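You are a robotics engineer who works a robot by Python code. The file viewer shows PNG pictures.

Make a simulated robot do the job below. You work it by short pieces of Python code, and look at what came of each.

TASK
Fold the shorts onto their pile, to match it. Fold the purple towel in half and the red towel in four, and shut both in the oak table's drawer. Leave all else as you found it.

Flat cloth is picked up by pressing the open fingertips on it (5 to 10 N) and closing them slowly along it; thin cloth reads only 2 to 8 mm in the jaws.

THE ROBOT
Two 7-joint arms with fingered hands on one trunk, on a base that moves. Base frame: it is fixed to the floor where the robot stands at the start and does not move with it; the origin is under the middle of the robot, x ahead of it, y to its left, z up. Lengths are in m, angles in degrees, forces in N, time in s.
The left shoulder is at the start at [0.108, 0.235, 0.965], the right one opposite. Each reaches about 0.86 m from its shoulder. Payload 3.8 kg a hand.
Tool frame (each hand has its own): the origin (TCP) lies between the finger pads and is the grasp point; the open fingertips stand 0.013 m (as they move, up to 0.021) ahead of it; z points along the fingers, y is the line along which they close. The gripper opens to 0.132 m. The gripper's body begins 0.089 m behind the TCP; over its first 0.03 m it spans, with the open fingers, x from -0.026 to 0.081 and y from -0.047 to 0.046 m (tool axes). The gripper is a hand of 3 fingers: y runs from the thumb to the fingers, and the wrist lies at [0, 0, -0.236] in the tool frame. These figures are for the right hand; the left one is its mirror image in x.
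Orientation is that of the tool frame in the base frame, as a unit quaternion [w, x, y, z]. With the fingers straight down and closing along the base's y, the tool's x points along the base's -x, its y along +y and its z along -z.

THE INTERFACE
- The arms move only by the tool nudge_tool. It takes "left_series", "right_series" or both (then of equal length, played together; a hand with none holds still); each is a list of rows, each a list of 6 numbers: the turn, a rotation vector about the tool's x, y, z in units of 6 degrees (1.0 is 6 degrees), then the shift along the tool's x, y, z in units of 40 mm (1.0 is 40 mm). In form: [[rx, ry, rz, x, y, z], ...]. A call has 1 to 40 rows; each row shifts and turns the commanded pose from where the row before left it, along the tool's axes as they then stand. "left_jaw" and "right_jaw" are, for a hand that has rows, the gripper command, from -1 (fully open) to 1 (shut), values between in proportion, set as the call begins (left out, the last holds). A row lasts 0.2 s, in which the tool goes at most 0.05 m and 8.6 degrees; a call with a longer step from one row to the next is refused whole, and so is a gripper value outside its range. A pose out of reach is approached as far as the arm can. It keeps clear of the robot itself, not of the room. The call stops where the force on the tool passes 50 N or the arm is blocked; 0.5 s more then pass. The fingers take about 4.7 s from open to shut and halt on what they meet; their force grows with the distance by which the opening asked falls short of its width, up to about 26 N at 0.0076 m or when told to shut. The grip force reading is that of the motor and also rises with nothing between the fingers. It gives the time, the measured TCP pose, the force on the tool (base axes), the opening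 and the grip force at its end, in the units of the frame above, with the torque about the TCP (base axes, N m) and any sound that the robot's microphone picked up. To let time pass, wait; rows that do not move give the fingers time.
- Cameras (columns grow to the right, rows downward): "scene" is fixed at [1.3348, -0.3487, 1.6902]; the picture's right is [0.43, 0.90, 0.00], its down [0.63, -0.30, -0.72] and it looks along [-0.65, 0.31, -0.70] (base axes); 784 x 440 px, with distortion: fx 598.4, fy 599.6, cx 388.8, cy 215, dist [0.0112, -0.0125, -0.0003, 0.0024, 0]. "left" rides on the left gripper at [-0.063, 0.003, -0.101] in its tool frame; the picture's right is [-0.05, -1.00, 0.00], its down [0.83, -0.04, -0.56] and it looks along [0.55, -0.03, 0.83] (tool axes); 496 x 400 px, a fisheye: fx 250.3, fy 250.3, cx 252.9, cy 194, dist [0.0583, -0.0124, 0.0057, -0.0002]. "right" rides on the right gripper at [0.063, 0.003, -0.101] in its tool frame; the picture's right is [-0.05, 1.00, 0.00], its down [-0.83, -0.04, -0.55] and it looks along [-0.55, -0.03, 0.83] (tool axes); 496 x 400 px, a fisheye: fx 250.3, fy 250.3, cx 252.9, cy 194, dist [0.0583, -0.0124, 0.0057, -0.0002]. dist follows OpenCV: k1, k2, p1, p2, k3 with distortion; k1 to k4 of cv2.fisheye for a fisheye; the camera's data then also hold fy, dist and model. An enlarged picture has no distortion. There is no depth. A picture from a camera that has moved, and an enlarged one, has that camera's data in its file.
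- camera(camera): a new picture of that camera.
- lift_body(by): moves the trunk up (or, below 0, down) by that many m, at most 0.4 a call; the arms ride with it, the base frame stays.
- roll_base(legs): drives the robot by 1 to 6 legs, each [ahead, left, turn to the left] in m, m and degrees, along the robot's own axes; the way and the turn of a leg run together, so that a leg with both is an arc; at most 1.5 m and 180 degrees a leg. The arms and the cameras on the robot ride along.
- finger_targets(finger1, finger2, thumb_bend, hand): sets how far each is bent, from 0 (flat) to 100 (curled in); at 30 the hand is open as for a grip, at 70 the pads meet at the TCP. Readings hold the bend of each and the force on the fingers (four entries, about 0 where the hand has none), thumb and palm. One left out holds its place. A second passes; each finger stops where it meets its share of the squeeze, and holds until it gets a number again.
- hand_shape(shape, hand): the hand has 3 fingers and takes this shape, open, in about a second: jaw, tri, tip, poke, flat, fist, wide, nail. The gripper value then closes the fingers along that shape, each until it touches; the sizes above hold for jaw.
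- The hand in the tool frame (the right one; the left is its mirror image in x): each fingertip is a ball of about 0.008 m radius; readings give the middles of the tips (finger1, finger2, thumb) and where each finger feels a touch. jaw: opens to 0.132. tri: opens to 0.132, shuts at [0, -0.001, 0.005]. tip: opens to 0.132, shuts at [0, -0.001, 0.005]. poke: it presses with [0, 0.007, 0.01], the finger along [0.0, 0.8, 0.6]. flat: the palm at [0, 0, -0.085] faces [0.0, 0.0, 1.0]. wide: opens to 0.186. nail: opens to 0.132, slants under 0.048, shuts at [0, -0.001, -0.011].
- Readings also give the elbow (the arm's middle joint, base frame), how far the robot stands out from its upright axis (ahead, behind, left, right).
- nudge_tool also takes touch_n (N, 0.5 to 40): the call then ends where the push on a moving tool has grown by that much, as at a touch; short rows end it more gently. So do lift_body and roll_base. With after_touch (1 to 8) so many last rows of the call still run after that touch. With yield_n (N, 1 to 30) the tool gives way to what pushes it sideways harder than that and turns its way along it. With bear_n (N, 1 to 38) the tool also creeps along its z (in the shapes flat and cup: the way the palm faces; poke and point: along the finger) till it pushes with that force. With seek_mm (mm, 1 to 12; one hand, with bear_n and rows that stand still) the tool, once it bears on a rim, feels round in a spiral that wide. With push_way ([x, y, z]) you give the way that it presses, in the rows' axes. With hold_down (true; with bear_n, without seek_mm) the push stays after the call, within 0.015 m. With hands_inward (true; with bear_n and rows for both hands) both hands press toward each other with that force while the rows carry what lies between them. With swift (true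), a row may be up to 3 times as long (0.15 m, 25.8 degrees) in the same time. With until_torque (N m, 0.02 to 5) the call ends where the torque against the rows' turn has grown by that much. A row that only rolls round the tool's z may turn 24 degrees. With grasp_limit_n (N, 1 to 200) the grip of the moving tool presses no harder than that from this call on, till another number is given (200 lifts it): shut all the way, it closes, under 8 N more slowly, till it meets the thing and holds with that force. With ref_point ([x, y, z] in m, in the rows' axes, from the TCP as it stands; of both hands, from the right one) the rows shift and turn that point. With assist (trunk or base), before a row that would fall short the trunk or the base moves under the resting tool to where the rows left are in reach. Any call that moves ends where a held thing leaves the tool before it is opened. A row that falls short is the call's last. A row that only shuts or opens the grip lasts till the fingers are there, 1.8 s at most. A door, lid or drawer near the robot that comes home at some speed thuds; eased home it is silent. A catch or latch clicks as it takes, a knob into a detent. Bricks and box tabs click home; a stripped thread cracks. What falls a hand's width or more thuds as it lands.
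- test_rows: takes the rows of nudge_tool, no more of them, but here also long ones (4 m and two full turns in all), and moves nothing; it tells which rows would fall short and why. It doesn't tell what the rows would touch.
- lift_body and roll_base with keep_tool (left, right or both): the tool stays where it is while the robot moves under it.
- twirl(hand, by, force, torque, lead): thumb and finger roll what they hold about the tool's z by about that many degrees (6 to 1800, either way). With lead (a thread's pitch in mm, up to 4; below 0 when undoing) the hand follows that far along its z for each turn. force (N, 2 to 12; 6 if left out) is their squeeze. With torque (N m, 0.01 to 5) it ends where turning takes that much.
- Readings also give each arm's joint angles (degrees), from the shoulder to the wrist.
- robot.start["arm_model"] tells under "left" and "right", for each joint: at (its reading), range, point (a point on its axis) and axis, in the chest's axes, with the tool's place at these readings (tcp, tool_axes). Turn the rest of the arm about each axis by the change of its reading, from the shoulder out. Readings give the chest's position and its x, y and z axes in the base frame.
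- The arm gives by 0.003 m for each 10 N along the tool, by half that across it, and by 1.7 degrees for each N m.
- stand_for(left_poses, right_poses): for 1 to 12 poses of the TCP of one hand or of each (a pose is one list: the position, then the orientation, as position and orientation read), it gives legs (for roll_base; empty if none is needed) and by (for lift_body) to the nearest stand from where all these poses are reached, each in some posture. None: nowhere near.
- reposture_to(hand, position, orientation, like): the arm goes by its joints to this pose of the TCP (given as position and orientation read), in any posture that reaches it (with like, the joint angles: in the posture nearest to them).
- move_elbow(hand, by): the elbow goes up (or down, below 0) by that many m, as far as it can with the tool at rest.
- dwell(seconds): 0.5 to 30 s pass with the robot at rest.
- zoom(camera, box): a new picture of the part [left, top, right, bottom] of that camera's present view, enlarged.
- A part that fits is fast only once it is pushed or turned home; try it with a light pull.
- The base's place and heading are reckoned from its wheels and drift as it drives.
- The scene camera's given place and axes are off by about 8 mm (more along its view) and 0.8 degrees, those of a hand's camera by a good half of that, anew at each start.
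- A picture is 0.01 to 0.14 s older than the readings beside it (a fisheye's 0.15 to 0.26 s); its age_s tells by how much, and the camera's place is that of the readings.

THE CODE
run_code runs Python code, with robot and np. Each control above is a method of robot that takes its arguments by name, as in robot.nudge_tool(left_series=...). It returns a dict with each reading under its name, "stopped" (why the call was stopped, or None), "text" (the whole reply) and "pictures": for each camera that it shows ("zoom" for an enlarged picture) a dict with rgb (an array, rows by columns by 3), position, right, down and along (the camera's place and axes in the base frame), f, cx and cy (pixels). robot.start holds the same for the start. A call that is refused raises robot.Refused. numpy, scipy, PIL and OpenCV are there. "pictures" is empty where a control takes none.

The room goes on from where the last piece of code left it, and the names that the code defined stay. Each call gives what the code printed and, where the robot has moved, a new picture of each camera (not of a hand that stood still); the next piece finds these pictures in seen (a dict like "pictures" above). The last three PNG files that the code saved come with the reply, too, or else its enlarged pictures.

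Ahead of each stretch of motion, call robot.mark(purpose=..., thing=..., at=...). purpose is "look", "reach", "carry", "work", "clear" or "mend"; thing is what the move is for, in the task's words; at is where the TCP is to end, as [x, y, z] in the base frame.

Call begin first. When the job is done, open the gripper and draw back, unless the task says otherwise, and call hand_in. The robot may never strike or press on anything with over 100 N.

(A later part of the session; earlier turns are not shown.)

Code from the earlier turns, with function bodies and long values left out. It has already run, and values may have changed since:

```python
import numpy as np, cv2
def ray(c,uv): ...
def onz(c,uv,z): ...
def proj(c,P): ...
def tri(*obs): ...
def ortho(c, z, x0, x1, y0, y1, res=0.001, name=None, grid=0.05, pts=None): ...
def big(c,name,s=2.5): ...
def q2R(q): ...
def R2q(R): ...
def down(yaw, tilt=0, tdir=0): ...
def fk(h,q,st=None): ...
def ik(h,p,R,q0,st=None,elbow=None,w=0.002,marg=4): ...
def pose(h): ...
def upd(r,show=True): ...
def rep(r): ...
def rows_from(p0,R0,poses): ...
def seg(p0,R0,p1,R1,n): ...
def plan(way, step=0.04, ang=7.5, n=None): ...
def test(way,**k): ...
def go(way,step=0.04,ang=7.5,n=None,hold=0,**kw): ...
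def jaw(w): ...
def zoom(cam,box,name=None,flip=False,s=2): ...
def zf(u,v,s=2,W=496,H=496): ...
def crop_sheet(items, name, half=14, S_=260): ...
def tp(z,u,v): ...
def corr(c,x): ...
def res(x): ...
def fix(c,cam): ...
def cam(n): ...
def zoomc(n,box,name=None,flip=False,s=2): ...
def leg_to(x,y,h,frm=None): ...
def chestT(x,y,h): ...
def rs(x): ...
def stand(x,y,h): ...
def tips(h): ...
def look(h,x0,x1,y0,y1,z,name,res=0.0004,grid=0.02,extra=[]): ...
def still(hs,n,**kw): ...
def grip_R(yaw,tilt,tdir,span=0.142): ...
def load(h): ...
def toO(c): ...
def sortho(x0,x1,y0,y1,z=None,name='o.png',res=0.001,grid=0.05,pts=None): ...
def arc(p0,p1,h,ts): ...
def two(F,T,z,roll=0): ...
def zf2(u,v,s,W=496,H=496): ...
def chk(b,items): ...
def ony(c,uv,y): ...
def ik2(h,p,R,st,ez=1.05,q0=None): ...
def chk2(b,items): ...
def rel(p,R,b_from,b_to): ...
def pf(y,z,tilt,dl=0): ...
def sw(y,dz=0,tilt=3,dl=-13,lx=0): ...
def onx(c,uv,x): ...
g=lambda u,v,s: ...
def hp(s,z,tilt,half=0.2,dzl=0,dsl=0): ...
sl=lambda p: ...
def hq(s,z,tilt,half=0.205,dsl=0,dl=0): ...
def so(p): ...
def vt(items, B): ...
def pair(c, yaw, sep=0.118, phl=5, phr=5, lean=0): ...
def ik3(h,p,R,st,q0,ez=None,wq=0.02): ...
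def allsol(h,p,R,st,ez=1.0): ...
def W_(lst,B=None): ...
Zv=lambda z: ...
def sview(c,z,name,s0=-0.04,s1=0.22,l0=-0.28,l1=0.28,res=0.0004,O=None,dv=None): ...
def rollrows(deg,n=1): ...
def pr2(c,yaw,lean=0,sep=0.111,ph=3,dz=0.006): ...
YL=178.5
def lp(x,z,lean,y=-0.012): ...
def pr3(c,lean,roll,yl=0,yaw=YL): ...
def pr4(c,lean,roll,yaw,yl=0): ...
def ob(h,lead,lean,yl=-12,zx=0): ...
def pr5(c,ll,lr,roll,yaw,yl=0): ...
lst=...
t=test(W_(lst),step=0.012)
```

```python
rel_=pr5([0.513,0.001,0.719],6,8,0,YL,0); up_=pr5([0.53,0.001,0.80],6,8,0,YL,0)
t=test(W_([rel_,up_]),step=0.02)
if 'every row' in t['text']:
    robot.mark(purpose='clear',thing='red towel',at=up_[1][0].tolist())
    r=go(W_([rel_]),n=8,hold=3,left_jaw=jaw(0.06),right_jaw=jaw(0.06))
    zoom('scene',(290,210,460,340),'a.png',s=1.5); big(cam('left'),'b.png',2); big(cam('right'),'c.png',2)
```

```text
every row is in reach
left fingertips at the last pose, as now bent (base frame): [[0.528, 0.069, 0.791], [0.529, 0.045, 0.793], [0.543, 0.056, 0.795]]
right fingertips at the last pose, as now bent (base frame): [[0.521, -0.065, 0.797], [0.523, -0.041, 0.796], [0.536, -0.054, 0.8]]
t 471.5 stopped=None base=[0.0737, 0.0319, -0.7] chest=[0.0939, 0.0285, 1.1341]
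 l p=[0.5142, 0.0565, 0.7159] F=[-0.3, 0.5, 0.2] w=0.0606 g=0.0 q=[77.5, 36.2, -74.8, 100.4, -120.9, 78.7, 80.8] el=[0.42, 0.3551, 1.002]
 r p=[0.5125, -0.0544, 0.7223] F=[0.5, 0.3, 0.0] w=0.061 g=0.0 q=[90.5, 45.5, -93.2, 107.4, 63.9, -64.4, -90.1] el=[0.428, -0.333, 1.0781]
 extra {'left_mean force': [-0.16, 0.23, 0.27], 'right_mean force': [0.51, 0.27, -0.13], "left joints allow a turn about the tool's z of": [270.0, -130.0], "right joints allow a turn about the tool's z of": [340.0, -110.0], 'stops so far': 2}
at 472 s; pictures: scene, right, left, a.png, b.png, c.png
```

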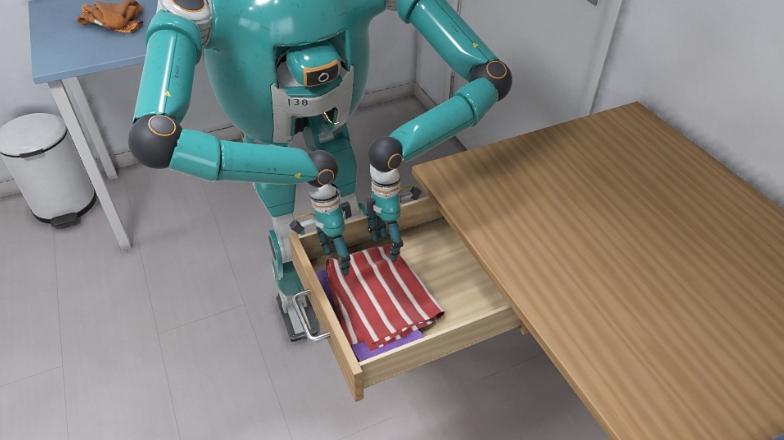

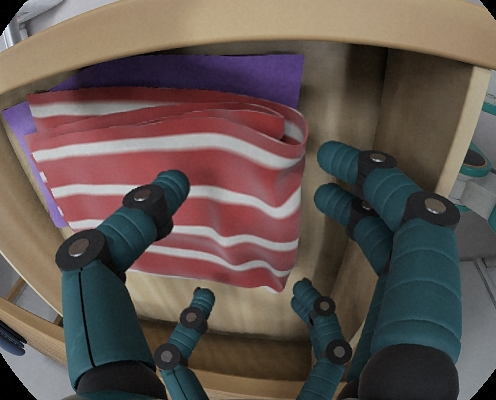

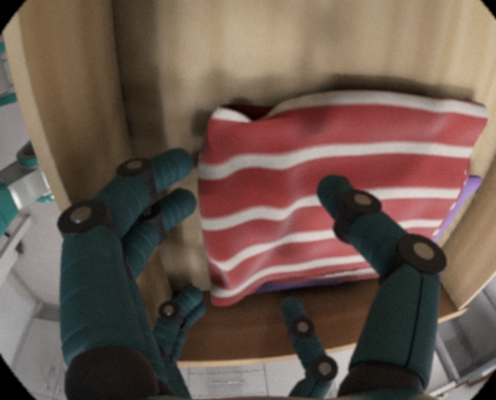

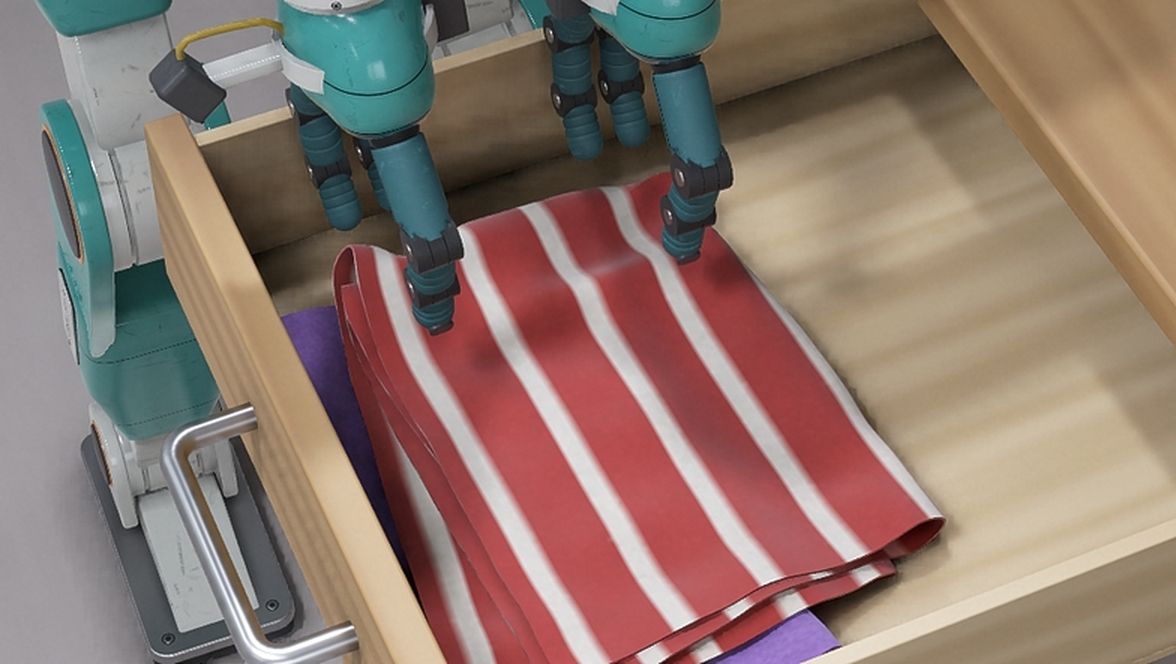

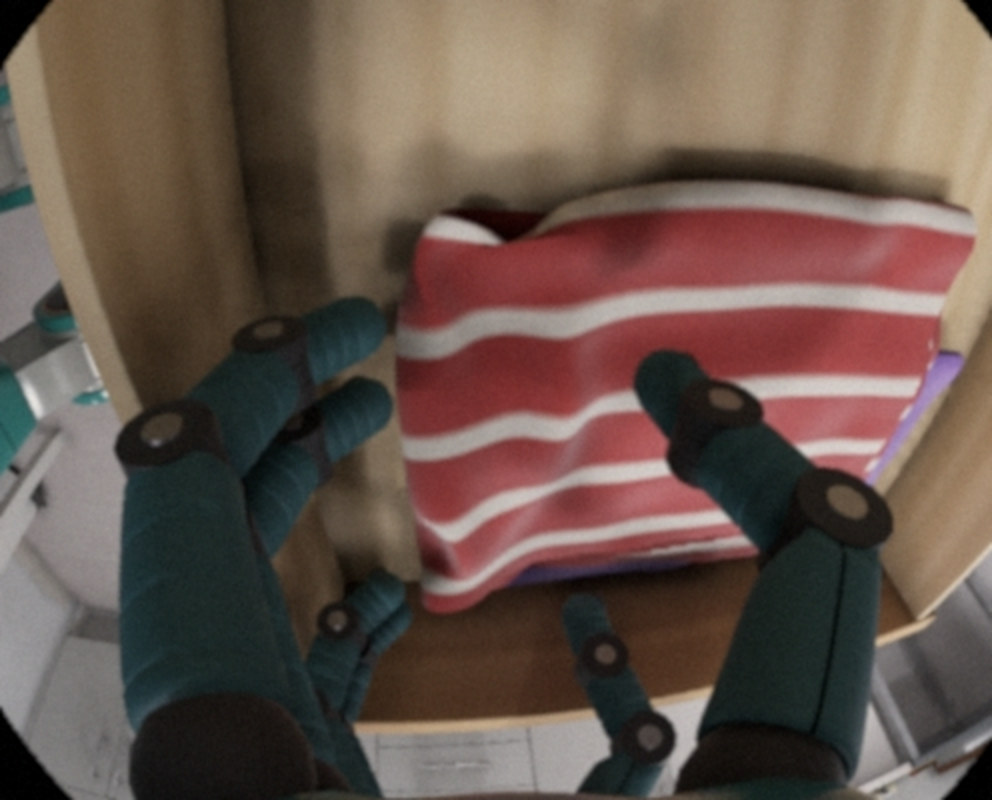

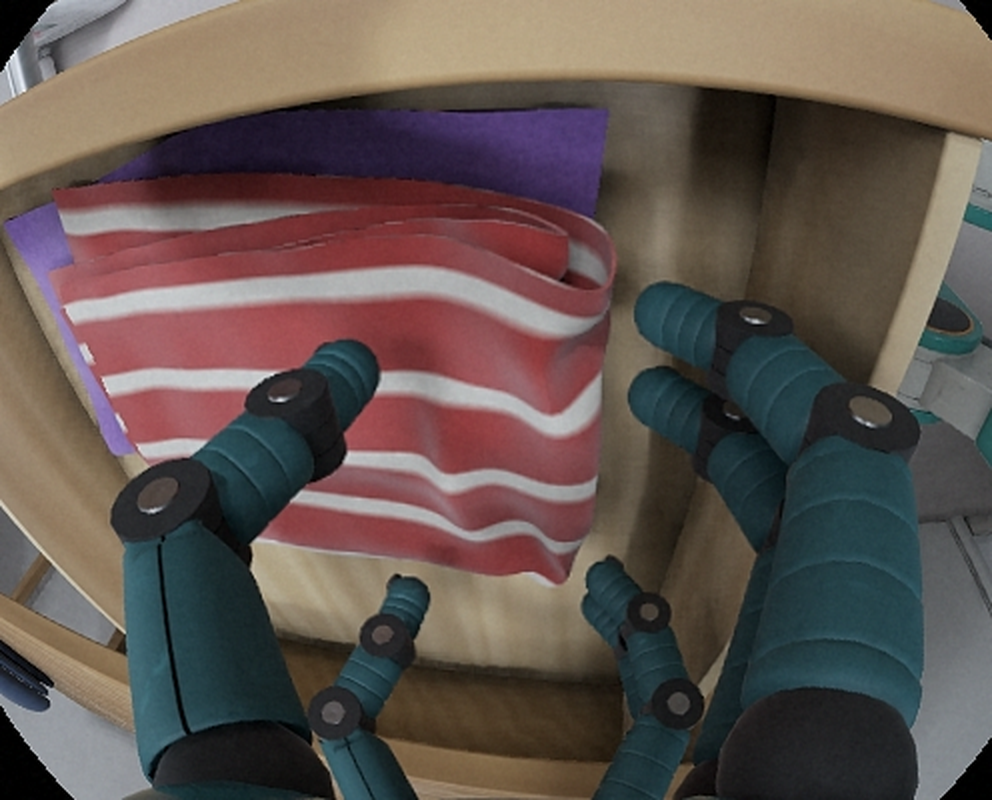

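```python
zs_3=toO(zoom('scene',(315,235,405,285),'a.png',s=1.5)); zr3=zoom('right',(230,80,330,180),'b.png',s=1.6); zl3=zoom('left',(180,80,300,200),'c.png',s=1.6)
```

```text
at 472 s; pictures: a.png, b.png, c.png
```

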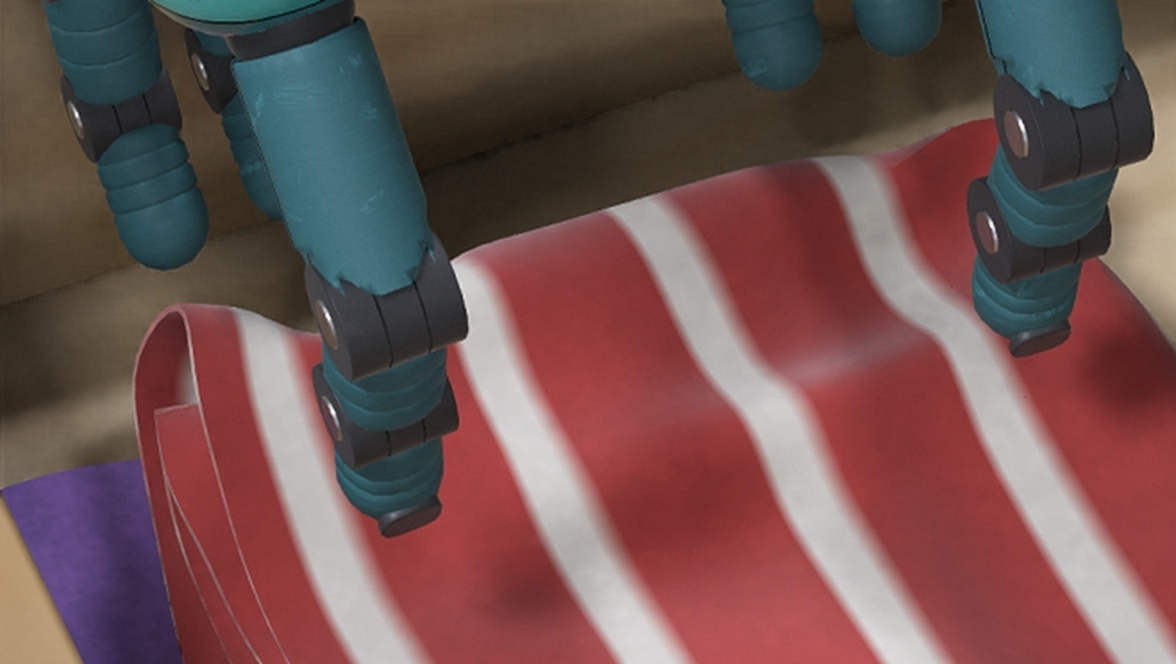

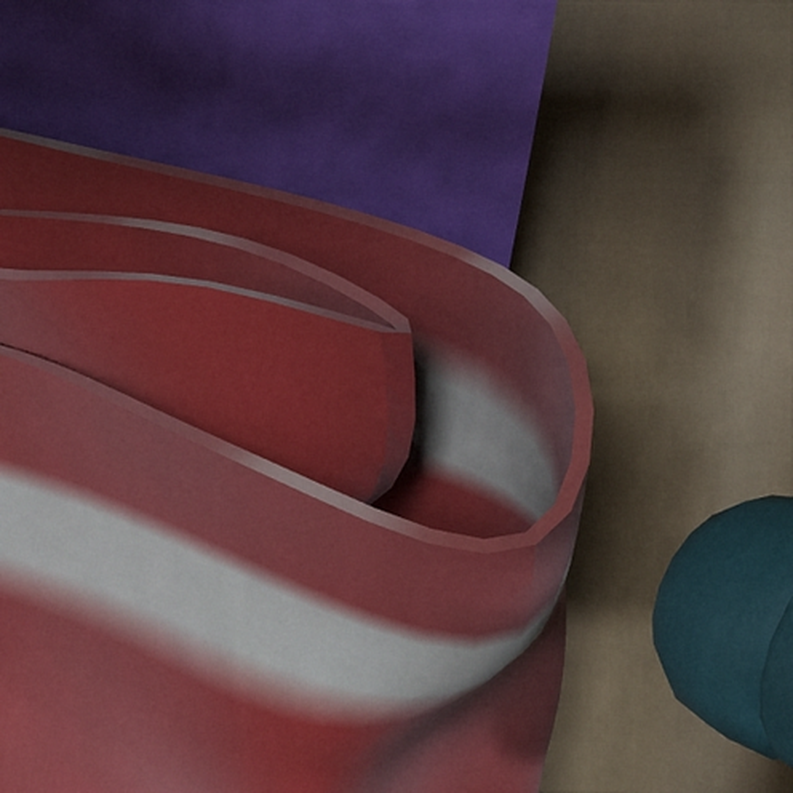

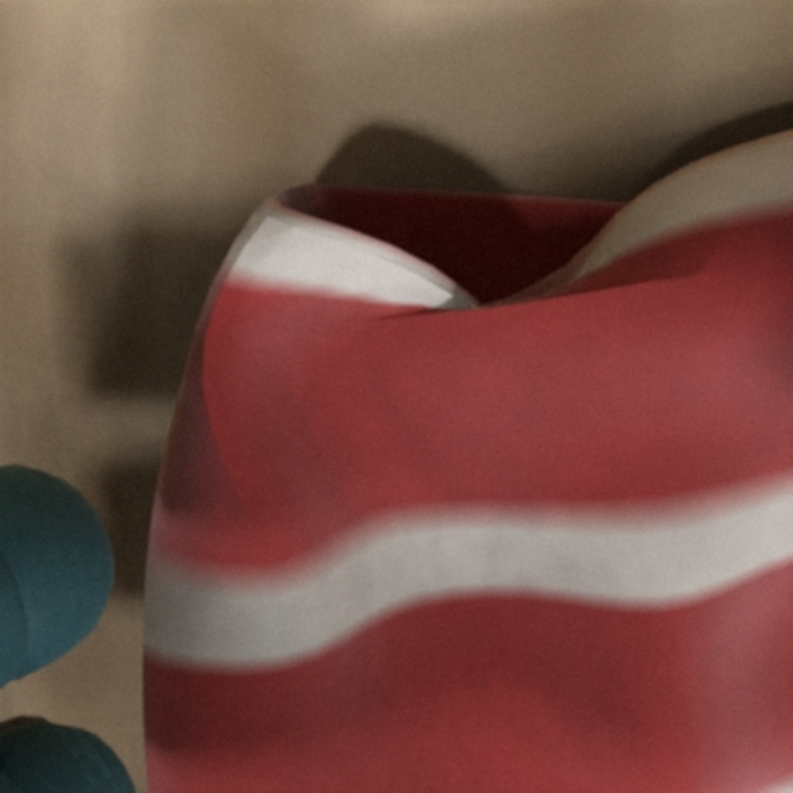

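```python
print('inner crease',tri((zs_3,[g(157,409,1.5)]),(zr3,[g(410,330,1.6)])))
print('outer loop top',tri((zs_3,[g(182,310,1.5)]),(zr3,[g(510,545,1.6)])))
print('purple corner',tri((toO(cam('scene')),[[421,337]]),(cam('left'),[[481,178]])))
cl_=cam('left'); cr_=cam('right')
print('stripe 2 at fold',tri((cl_,[g(445,535,2)]),(cr_,[g(556,425,2)])))
print('stripe 3 at fold',tri((cl_,[g(425,447,2)]),(cr_,[g(575,492,2)])))
print('corner',tri((cl_,[g(437,215,2)]),(cr_,[g(560,584,2)])))
print(tips('left').round(3),tips('right').round(3))
```

```text
inner crease (array([ 0.498 , -0.0803,  0.6857]), [0.005, 0.005])
outer loop top (array([ 0.4915, -0.0717,  0.7019]), [0.0058, 0.0058])
purple corner (array([0.7428, 0.0279, 0.6761]), [0.0031, 0.0031])
stripe 2 at fold (array([ 0.4986, -0.0221,  0.7033]), [0.0026, 0.0026])
stripe 3 at fold (array([0.4935, 0.0154, 0.6967]), [0.0016, 0.0016])
corner (array([0.5   , 0.0869, 0.6918]), [0.0008, 0.0008])
[[0.479 0.07  0.706]
 [0.476 0.045 0.708]
 [0.555 0.055 0.716]] [[ 0.475 -0.065  0.712]
 [ 0.476 -0.041  0.712]
 [ 0.553 -0.055  0.724]]
at 472 s; pictures: none, as the robot has not moved
```

```python
s0=robot.start['pictures']['scene']
big(s0,'a.png',1.8)
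zq=toO(zoom('scene',(275,225,395,410),'b.png',s=1.7))
zq2=toO(zoom('scene',(480,280,570,350),'c.png',s=1.2))
```

```text
at 472 s; pictures: a.png, b.png, c.png
```

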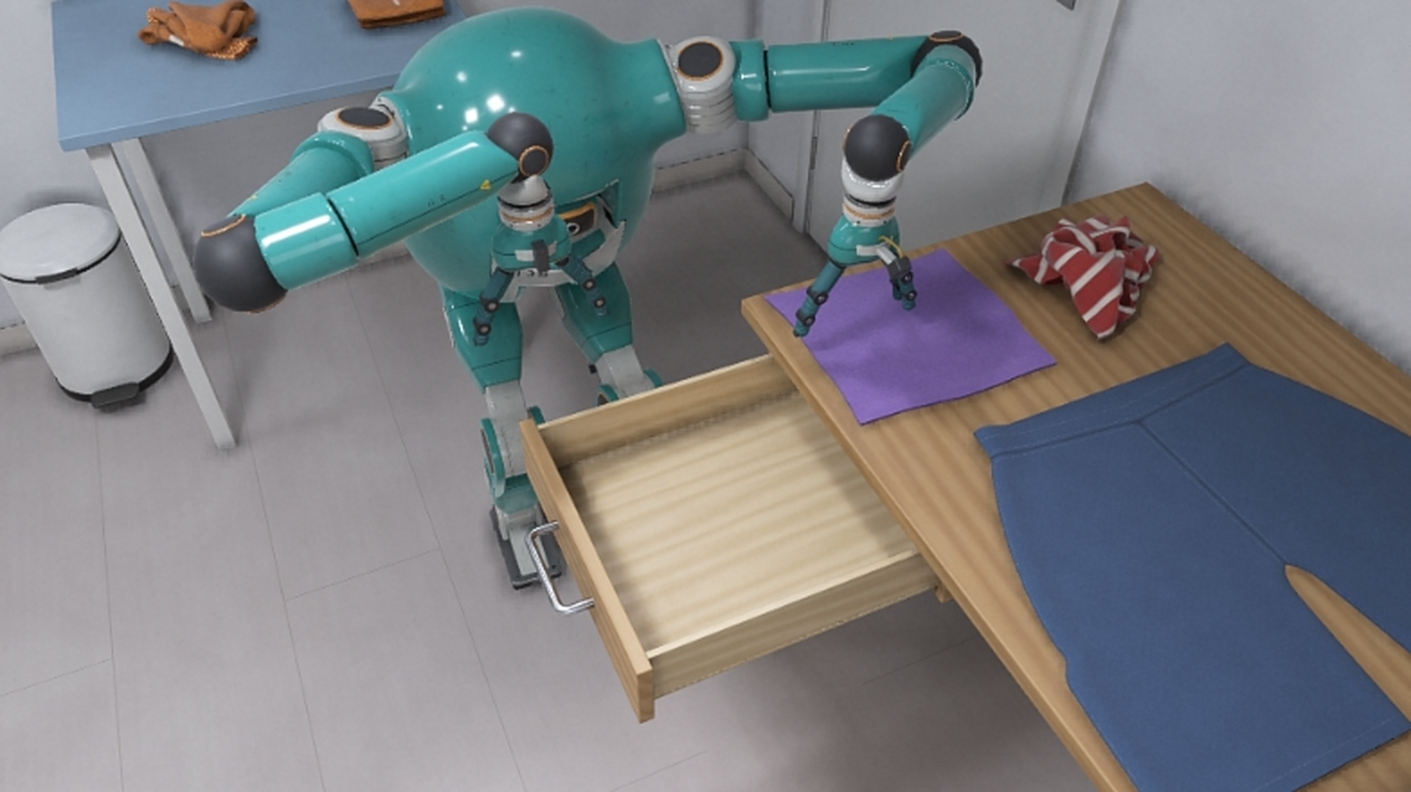

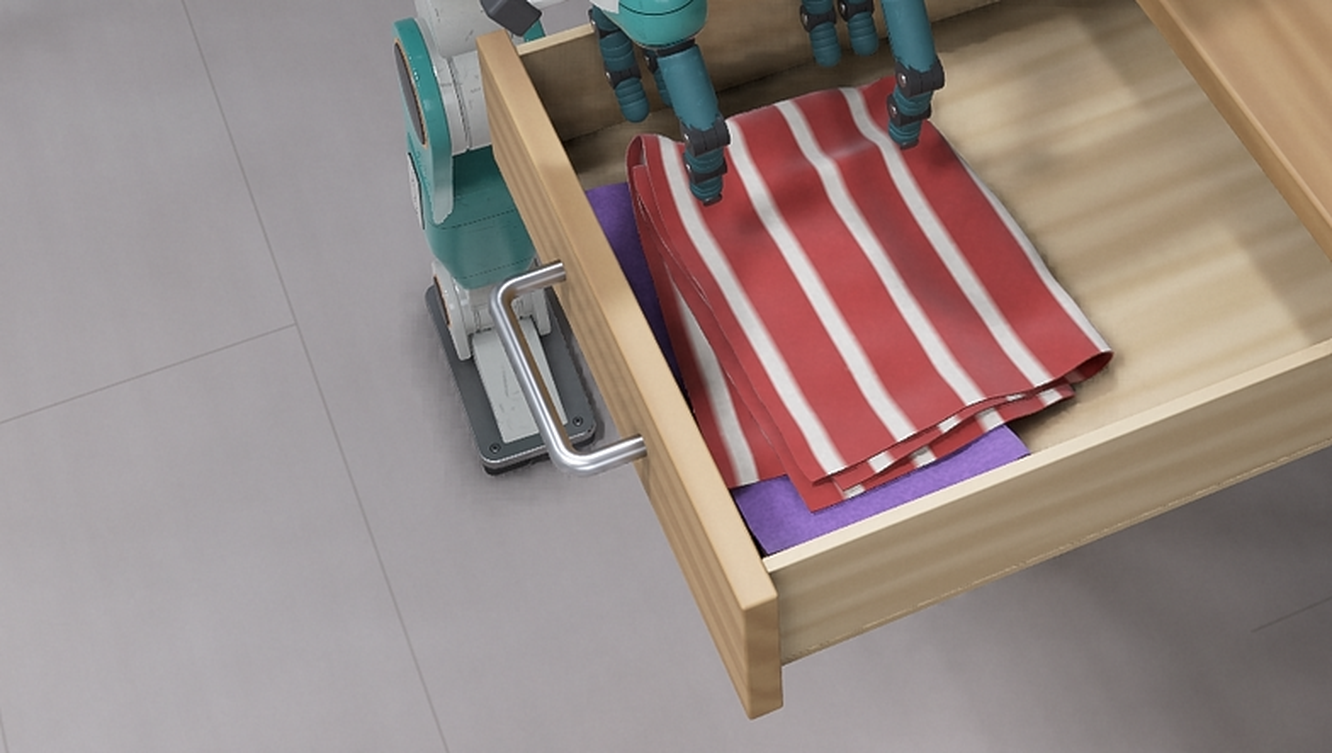

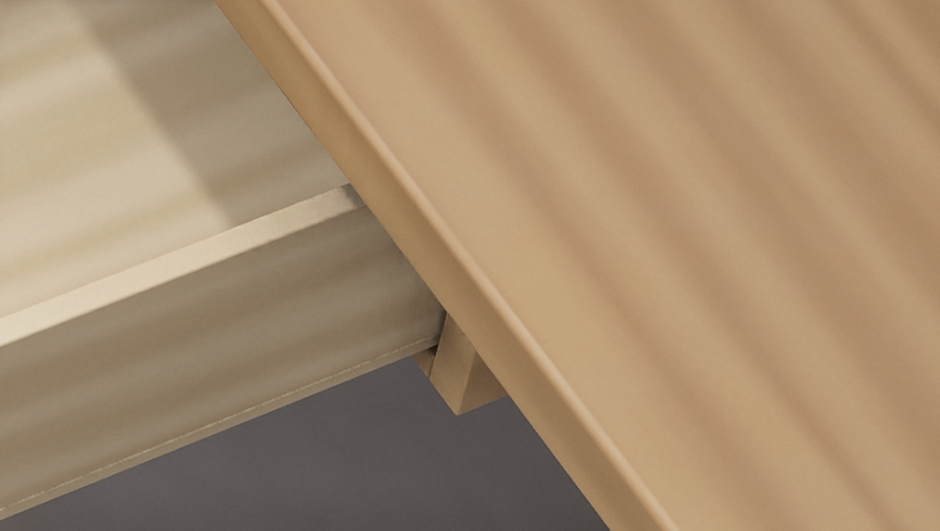

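```python
print('runner',onx(zq2,[g(458,413,1.2)],0.806),'panel',onx(zq,[g(782,707,1.7)],0.803),onx(zq,[g(752,719,1.7)],0.803))
L1=(np.array([0.525,0.065,0.79]),pose('left')[1]); R1=(np.array([0.52,-0.062,0.79]),pose('right')[1])
Lw=[(np.array([0.51,0.15,0.88]),down(170,8,0)),(np.array([0.49,0.24,0.92]),down(155,8,0)),(np.array([0.48,0.30,0.93]),down(145,8,0))]
Rw_=[(np.array([0.505,-0.15,0.795]),down(YL,22,88.5)),(np.array([0.49,-0.19,0.745]),down(YL,42,88.5)),(np.array([0.488,-0.172,0.692]),down(YL,50,88.5))]
END=(np.array([0.498,0.22,0.692]),down(YL,50,88.5))
t=test({'left':[L1]+Lw+[Lw[-1]],'right':[R1]+Rw_+[END]},step=0.04)
if 'every row' in t['text']:
    r=go({'left':[L1],'right':[R1]},step=0.025)
    robot.mark(purpose='reach',thing="oak table's drawer",at=Rw_[-1][0].tolist())
    r=go({'left':Lw,'right':Rw_},step=0.022,right_jaw=jaw(0.004))
    print(tips('right').round(3))
    sortho(0.40,0.82,-0.20,0.16,z=0.682,name='a.png',res=0.0005,grid=0.02)
```

```text
runner [[0.806 0.236 0.612]] panel [[ 0.803 -0.139  0.64 ]] [[ 0.803 -0.154  0.642]]
every row is in reach
left fingertips at the last pose, as now bent (base frame): [[0.457, 0.332, 0.921], [0.443, 0.312, 0.919], [0.513, 0.277, 0.93]]
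right fingertips at the last pose, as now bent (base frame): [[0.46, 0.218, 0.681], [0.461, 0.233, 0.699], [0.538, 0.223, 0.691]]
t 472.8 stopped=None base=[0.0737, 0.0319, -0.7] chest=[0.0939, 0.0286, 1.134]
 l p=[0.5255, 0.0655, 0.79] F=[-0.1, 0.0, 0.0] w=0.0606 g=0.1 q=[82.8, 40.6, -69.5, 105.7, -113.3, 84.9, 80.5] el=[0.431, 0.369, 1.04]
 r p=[0.5191, -0.0623, 0.7899] F=[0.7, 0.3, -0.1] w=0.061 g=0.0 q=[96.1, 50.9, -89.2, 112.8, 71.6, -68.8, -92.3] el=[0.4262, -0.3501, 1.1199]
 extra {"left joints allow a turn about the tool's z of": [260.0, -110.0], "right joints allow a turn about the tool's z of": [290.0, -80.0], 'stops so far': 2}
t 476.8 stopped=None base=[0.0737, 0.0319, -0.7] chest=[0.0932, 0.0285, 1.135]
 l p=[0.4794, 0.2996, 0.9301] F=[-0.4, 0.2, 0.2] w=0.0606 g=0.1 q=[80.4, 89.6, -55.8, 131.5, -90.9, 83.0, 28.9] el=[0.2861, 0.552, 1.1779]
 r p=[0.4893, -0.1701, 0.6918] F=[0.8, 0.3, -0.1] w=0.0053 g=0.1 q=[27.7, 48.9, -22.0, 89.4, 98.6, -66.3, -172.2] el=[0.205, -0.4381, 0.91]
 extra {"left joints allow a turn about the tool's z of": [200.0, -140.0], "right joints allow a turn about the tool's z of": [360.0, 0.0], 'stops so far': 2}
[[ 0.479 -0.174  0.679]
 [ 0.48  -0.159  0.698]
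 [ 0.501 -0.168  0.689]]
at 477 s; pictures: scene, right, left, a.png
```

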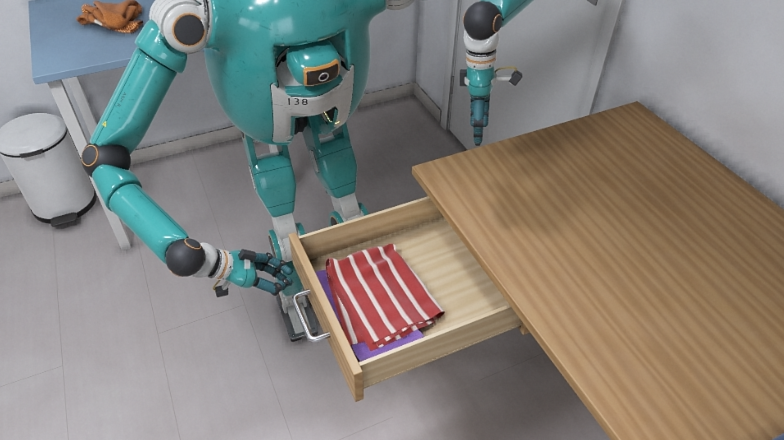

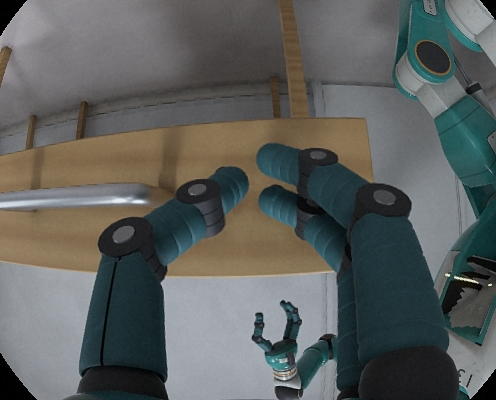

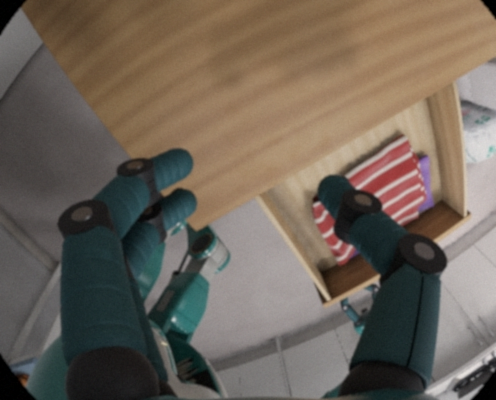

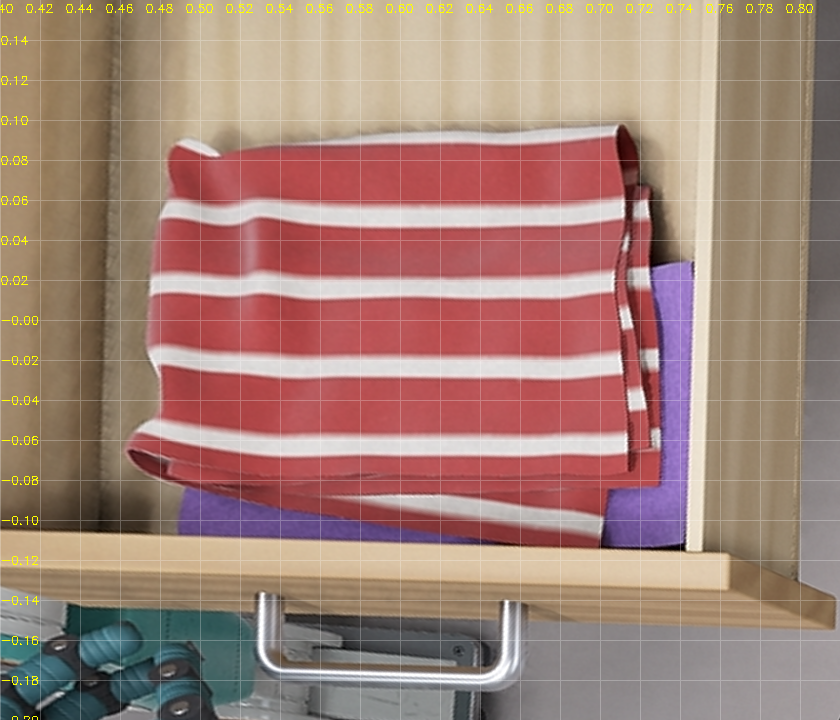

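```python
Rp=down(YL,50,88.5); dp=lambda y:(np.array([0.489+(y+0.17)*0.026,y,0.692]),Rp)
way={'right':[dp(-0.15),dp(-0.13),dp(0.10),dp(0.135),dp(0.15)]}; st_=[0.007,0.01,0.016,0.011,0.007]
t=test(way,step=st_)
if 'every row' in t['text']:
    robot.mark(purpose='work',thing="oak table's drawer",at=dp(0.195)[0].tolist())
    r=go(way,step=st_)
    print(r['text'][-400:])
    zoom('scene',(390,150,570,350),'a.png',s=1.5)
```

```text
every row is in reach
right fingertips at the last pose, as now bent (base frame): [[0.486, 0.145, 0.68], [0.486, 0.16, 0.698], [0.507, 0.151, 0.69]]
t 482.7 stopped=None base=[0.0737, 0.0318, -0.7] chest=[0.0934, 0.0276, 1.1349]
 l p=[0.4797, 0.2989, 0.9298] F=[-0.6, 0.3, 0.4] w=0.0606 g=0.0 q=[80.4, 89.5, -55.8, 131.4, -91.0, 83.0, 29.0] el=[0.286, 0.551, 1.1779]
 r p=[0.4979, 0.1419, 0.6913] F=[1.6, -13.3, -1.0] w=0.0046 g=0.1 q=[46.6, 18.2, -43.6, 85.2, 64.9, -54.2, -137.6] el=[0.2952, -0.2622, 0.858]
 extra {'right_touch': [None, [-0.0154, 0.0075, 0.0138], None], "right joints allow a turn about the tool's z of": [190.0, -40.0], 'stops so far': 2}
2, 64.9, -54.2, -137.6]
right_elbow: [0.2952, -0.2622, 0.858]
right joints allow a turn about the tool's z of: [190.0, -40.0]
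trunk travel left (down, up): [-0.431, 0.051]
robot x, y, heading: [0.0737, 0.0318, -0.7]
stands out: [0.48, 0.28, 0.59, 0.36]
chest position: [0.0934, 0.0276, 1.1349]
chest axes: [[0.9459, -0.011, -0.3242], [0.012, 0.9999, 0.0009], [0.3242, -0.0047, 0.946]]
stops so far: 2
at 483 s; pictures: scene, right, a.png
```

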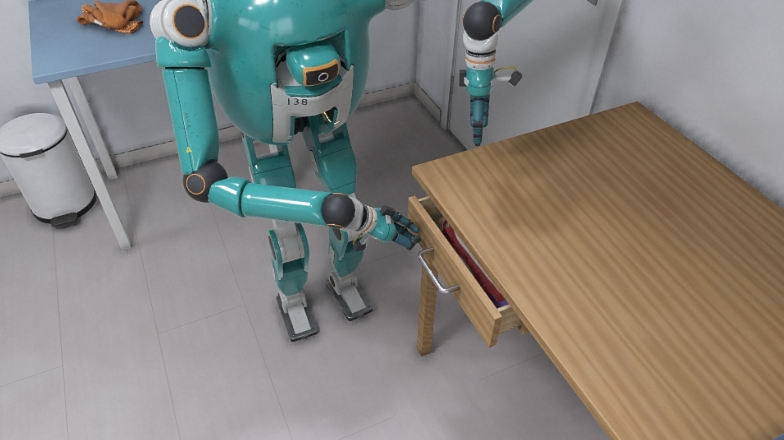

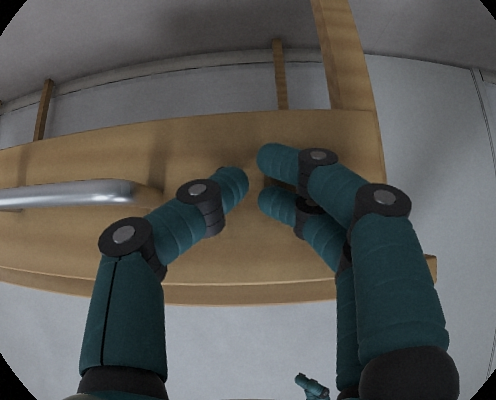

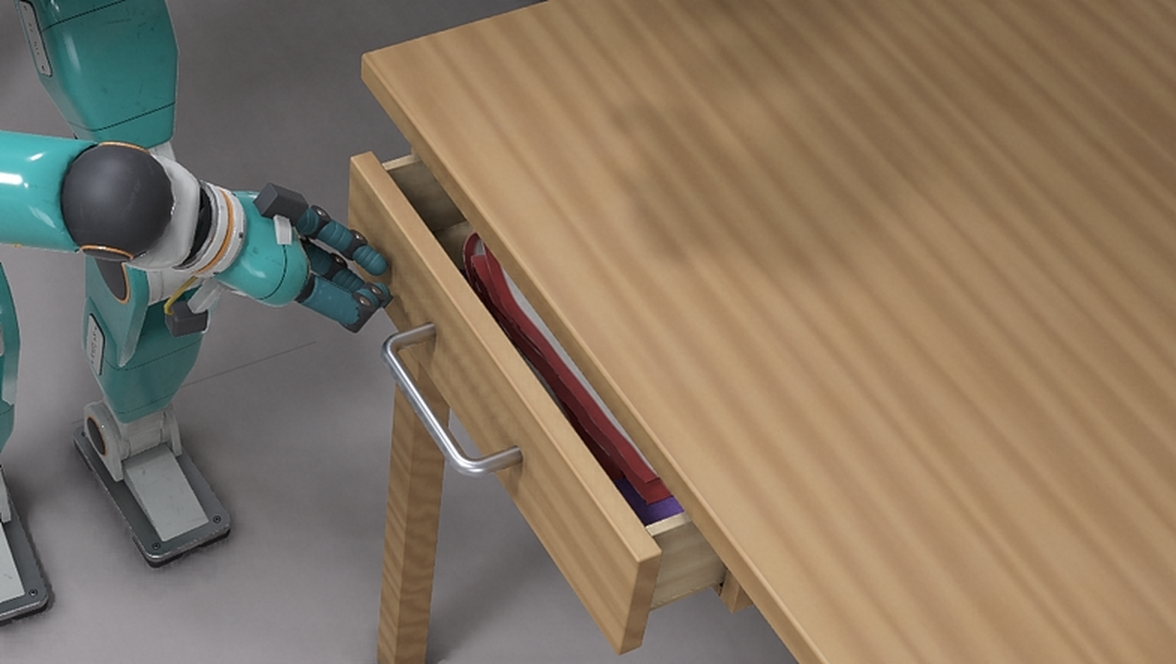

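```python
r=go({'right':[dp(0.225)]},step=0.004,touch_n=10)
print(r['text'][:900])
zoom('scene',(390,150,570,350),'a.png',s=1.5)
```

```text
t 487.0 stopped=stopped in row 19 (right hand): the force on the tool changed by as much as was asked; the commanded pose now lies on the row's line, as far along as the tool got base=[0.0737, 0.032, -0.7] chest=[0.0934, 0.028, 1.135]
 l p=[0.4796, 0.2994, 0.9296] F=[-0.5, 0.2, 0.2] w=0.0606 g=0.0 q=[80.4, 89.5, -55.8, 131.4, -91.0, 83.0, 29.0] el=[0.2859, 0.5521, 1.178]
 r p=[0.5008, 0.203, 0.6913] F=[1.4, -6.8, 1.9] w=0.0049 g=0.1 q=[51.4, 10.2, -46.2, 76.6, 62.1, -51.8, -135.4] el=[0.3121, -0.2109, 0.865]
 extra {'right_touch': [None, [-0.0162, 0.0134, 0.0157], None], "right joints allow a turn about the tool's z of": [160.0, -40.0], 'heard': 'thud', 'stops so far': 2, 'stopped in row 19 (right hand)': "the force on the tool changed by as much as was asked; the commanded pose now lies on the row's line, as far along as the tool got"}
time: 487.0
left_position: [0.4796, 0.2994, 0.9296]
left_orientation: [0.063, -0.461, 0.885, -0.032]
left_wrist_force: [-0.5, 0.2, 0.2]
left_ft_torque: [-0.04, -0.08, 0.01]
left_grip_width: 0.0606
left_grasp_force: 0.0
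left_shape: jaw
left_bend: [52.0, 52.0, 51.0]
left_finger forces: [0.1, 0.0, 0.0, 0.0, 0.1, 0.0]
left_fingertips: [[-0.0127, 0.0364, 0.0057], [0.0125, 0.038, 0.0045], [0.0005, -0.0403, 0.0037]]
left_joint angles: [80.4, 89.5, -55.8, 131.4, -91.0, 83.0, 29.0]
left_elbow: [0.2859, 0.5521, 1.178]
right_position: [0.5008, 0.203, 0.6913]
right_orientation: [0.3, -0.634, 0.65, 0.293]
right_wrist_force: [1.4, -6.8, 1.9]
right_ft_torque: [0.0, 0.15, 0.16]
right_grip_width: 0.0049
right_grasp_force: 0.1
right_shape: jaw
right_bend: [69.0, 66.0, 68.0]
right_finger forces: [0.0, 7.0, 0.0, 0.0, 0.0, 0.1]
right_fingertips: [[0.0125, 0.0102, 0.0048], [-0.0123, 0.0139, 0.0072], [0.0004,
at 487 s; pictures: scene, right, a.png
```

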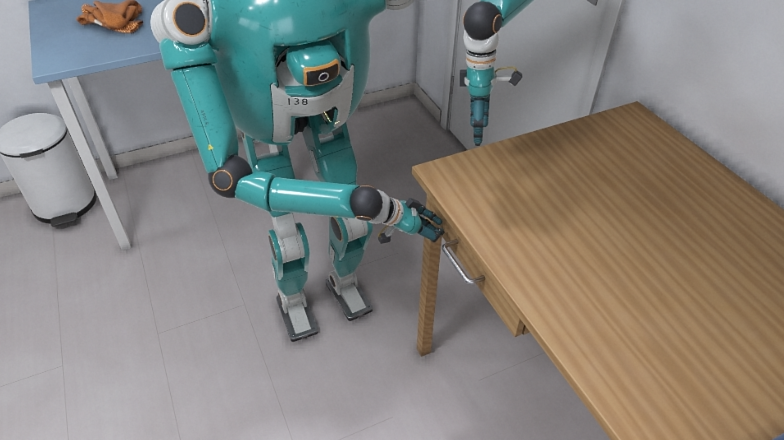

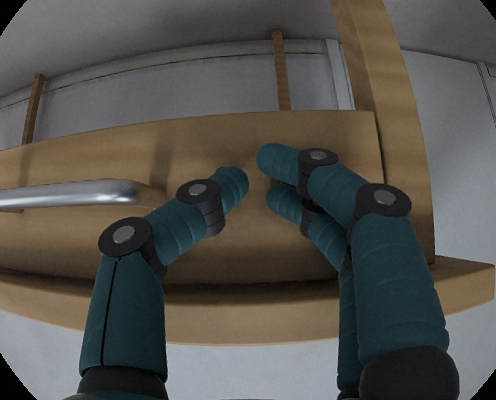

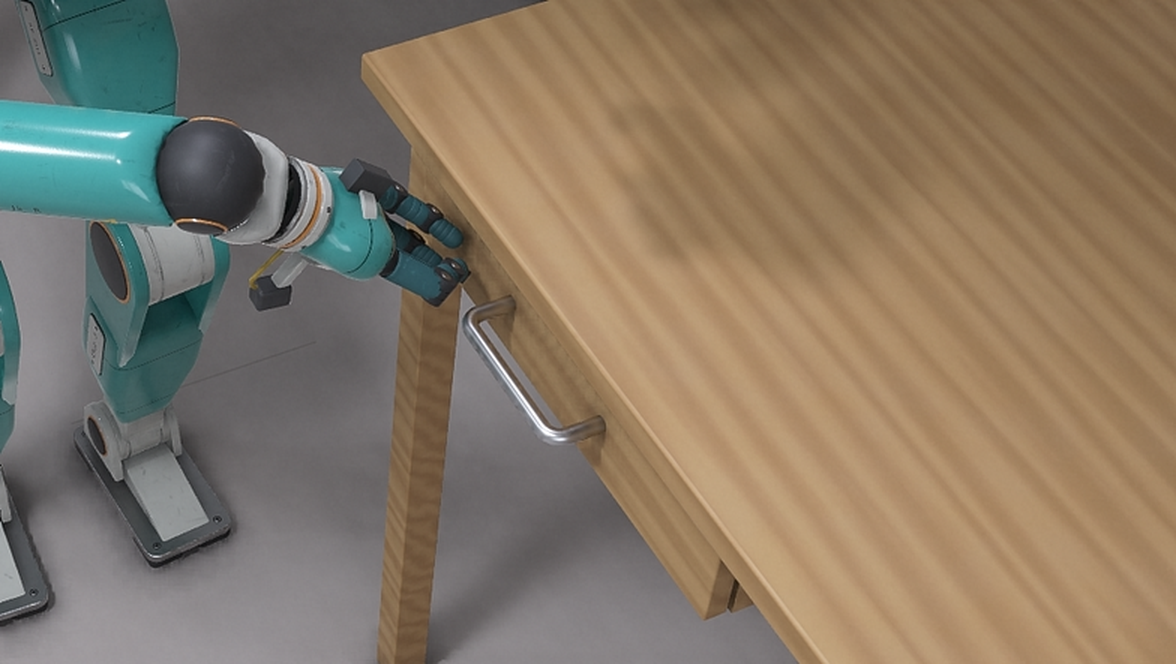

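```python
zq3=toO(zoom('scene',(500,312,535,342),'a.png',s=1.4)); zoom('right',(320,60,480,310),'b.png',s=1.6)
print(r['text'][900:])
```

```text
-0.0114, 0.0033]]
right_touch: [-, [-0.0162, 0.0134, 0.0157], -]
right_joint angles: [51.4, 10.2, -46.2, 76.6, 62.1, -51.8, -135.4]
right_elbow: [0.3121, -0.2109, 0.865]
right joints allow a turn about the tool's z of: [160.0, -40.0]
trunk travel left (down, up): [-0.431, 0.05]
robot x, y, heading: [0.0737, 0.032, -0.7]
stands out: [0.48, 0.28, 0.59, 0.32]
chest position: [0.0934, 0.028, 1.135]
chest axes: [[0.946, -0.0107, -0.324], [0.0115, 0.9999, 0.0008], [0.324, -0.0045, 0.946]]
heard: thud
stops so far: 2
stopped in row 19 (right hand): the force on the tool changed by as much as was asked; the commanded pose now lies on the row's line, as far along as the tool got
at 487 s; pictures: a.png, b.png
```

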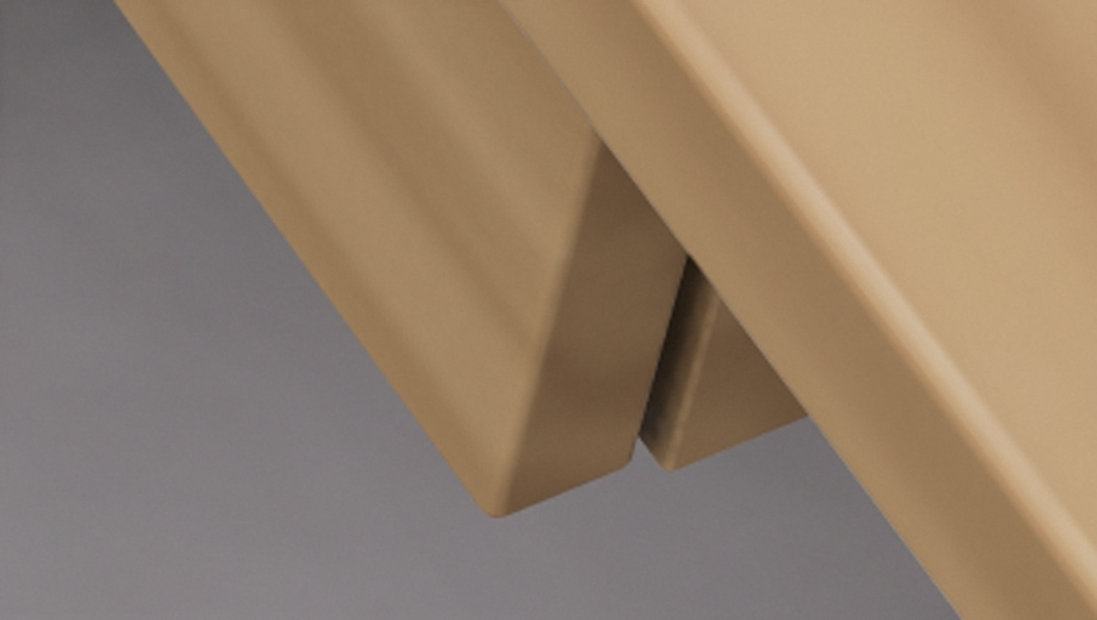

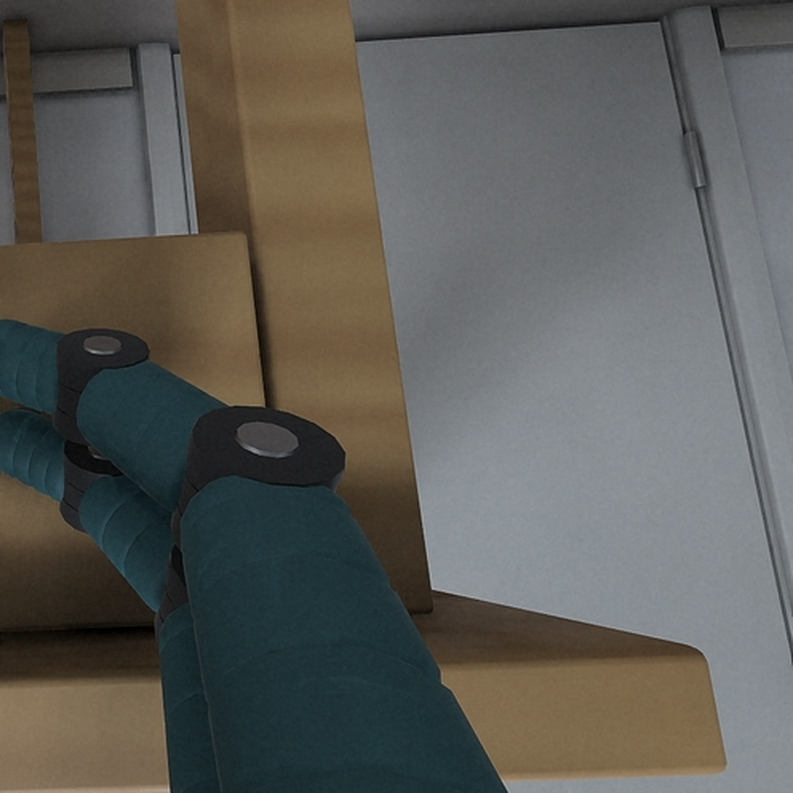

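```python
pl_,Rl_=pose('left')
way={'right':[(np.array([0.497,0.14,0.71]),Rp),(np.array([0.47,0.0,0.82]),down(165,25,88.5)),(np.array([0.46,-0.06,0.88]),down(150,10,88.5))],'left':[(pl_,Rl_)]*3}
t=test(way,step=0.025)
if 'every row' in t['text']:
    robot.mark(purpose='clear',thing="oak table's drawer",at=way['right'][-1][0].tolist())
    r=go({'right':way['right'][:1]},step=0.02)
    r=go({h:way[h][1:] for h in way},step=0.02,hold=8,left_jaw=-1,right_jaw=-1)
    big(cam('scene'),'a.png',1.8); big(cam('left'),'b.png',2); big(cam('right'),'c.png',2)
```

```text
every row is in reach
left fingertips at the last pose, as now bent (base frame): [[0.456, 0.331, 0.921], [0.443, 0.311, 0.919], [0.513, 0.276, 0.93]]
right fingertips at the last pose, as now bent (base frame): [[0.444, -0.062, 0.873], [0.452, -0.039, 0.875], [0.468, -0.063, 0.874]]
t 488.8 stopped=None base=[0.0737, 0.0319, -0.7] chest=[0.0935, 0.0284, 1.1347]
 l p=[0.4796, 0.2996, 0.9294] F=[-0.4, 0.3, 0.2] w=0.0606 g=0.2 q=[80.4, 89.5, -55.8, 131.4, -91.0, 83.0, 29.0] el=[0.2861, 0.5511, 1.1779]
 r p=[0.4957, 0.1423, 0.7095] F=[0.8, 0.3, -0.3] w=0.0046 g=0.1 q=[47.2, 19.6, -43.9, 88.7, 64.8, -55.0, -134.4] el=[0.2991, -0.269, 0.8619]
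 extra {"right joints allow a turn about the tool's z of": [200.0, -40.0], 'stops so far': 2}
t 493.5 stopped=None base=[0.0737, 0.0319, -0.7] chest=[0.0936, 0.0284, 1.1344]
 l p=[0.4796, 0.2995, 0.9294] F=[-0.4, 0.2, 0.1] w=0.1315 g=0.0 q=[80.4, 89.5, -55.8, 131.5, -90.9, 83.0, 29.0] el=[0.2859, 0.552, 1.1781]
 r p=[0.4602, -0.0603, 0.8799] F=[0.7, 0.1, 0.0] w=0.1315 g=0.0 q=[70.2, 46.6, -42.8, 123.3, 77.1, -101.6, -69.0] el=[0.385, -0.3719, 1.0119]
 extra {'left_mean force': [-0.37, 0.37, 0.18], 'right_mean force': [0.52, 0.13, -0.18], "left joints allow a turn about the tool's z of": [200.0, -140.0], "right joints allow a turn about the tool's z of": [240.0, -100.0], 'stops so far': 2}
at 494 s; pictures: scene, right, left, a.png, b.png, c.png
```

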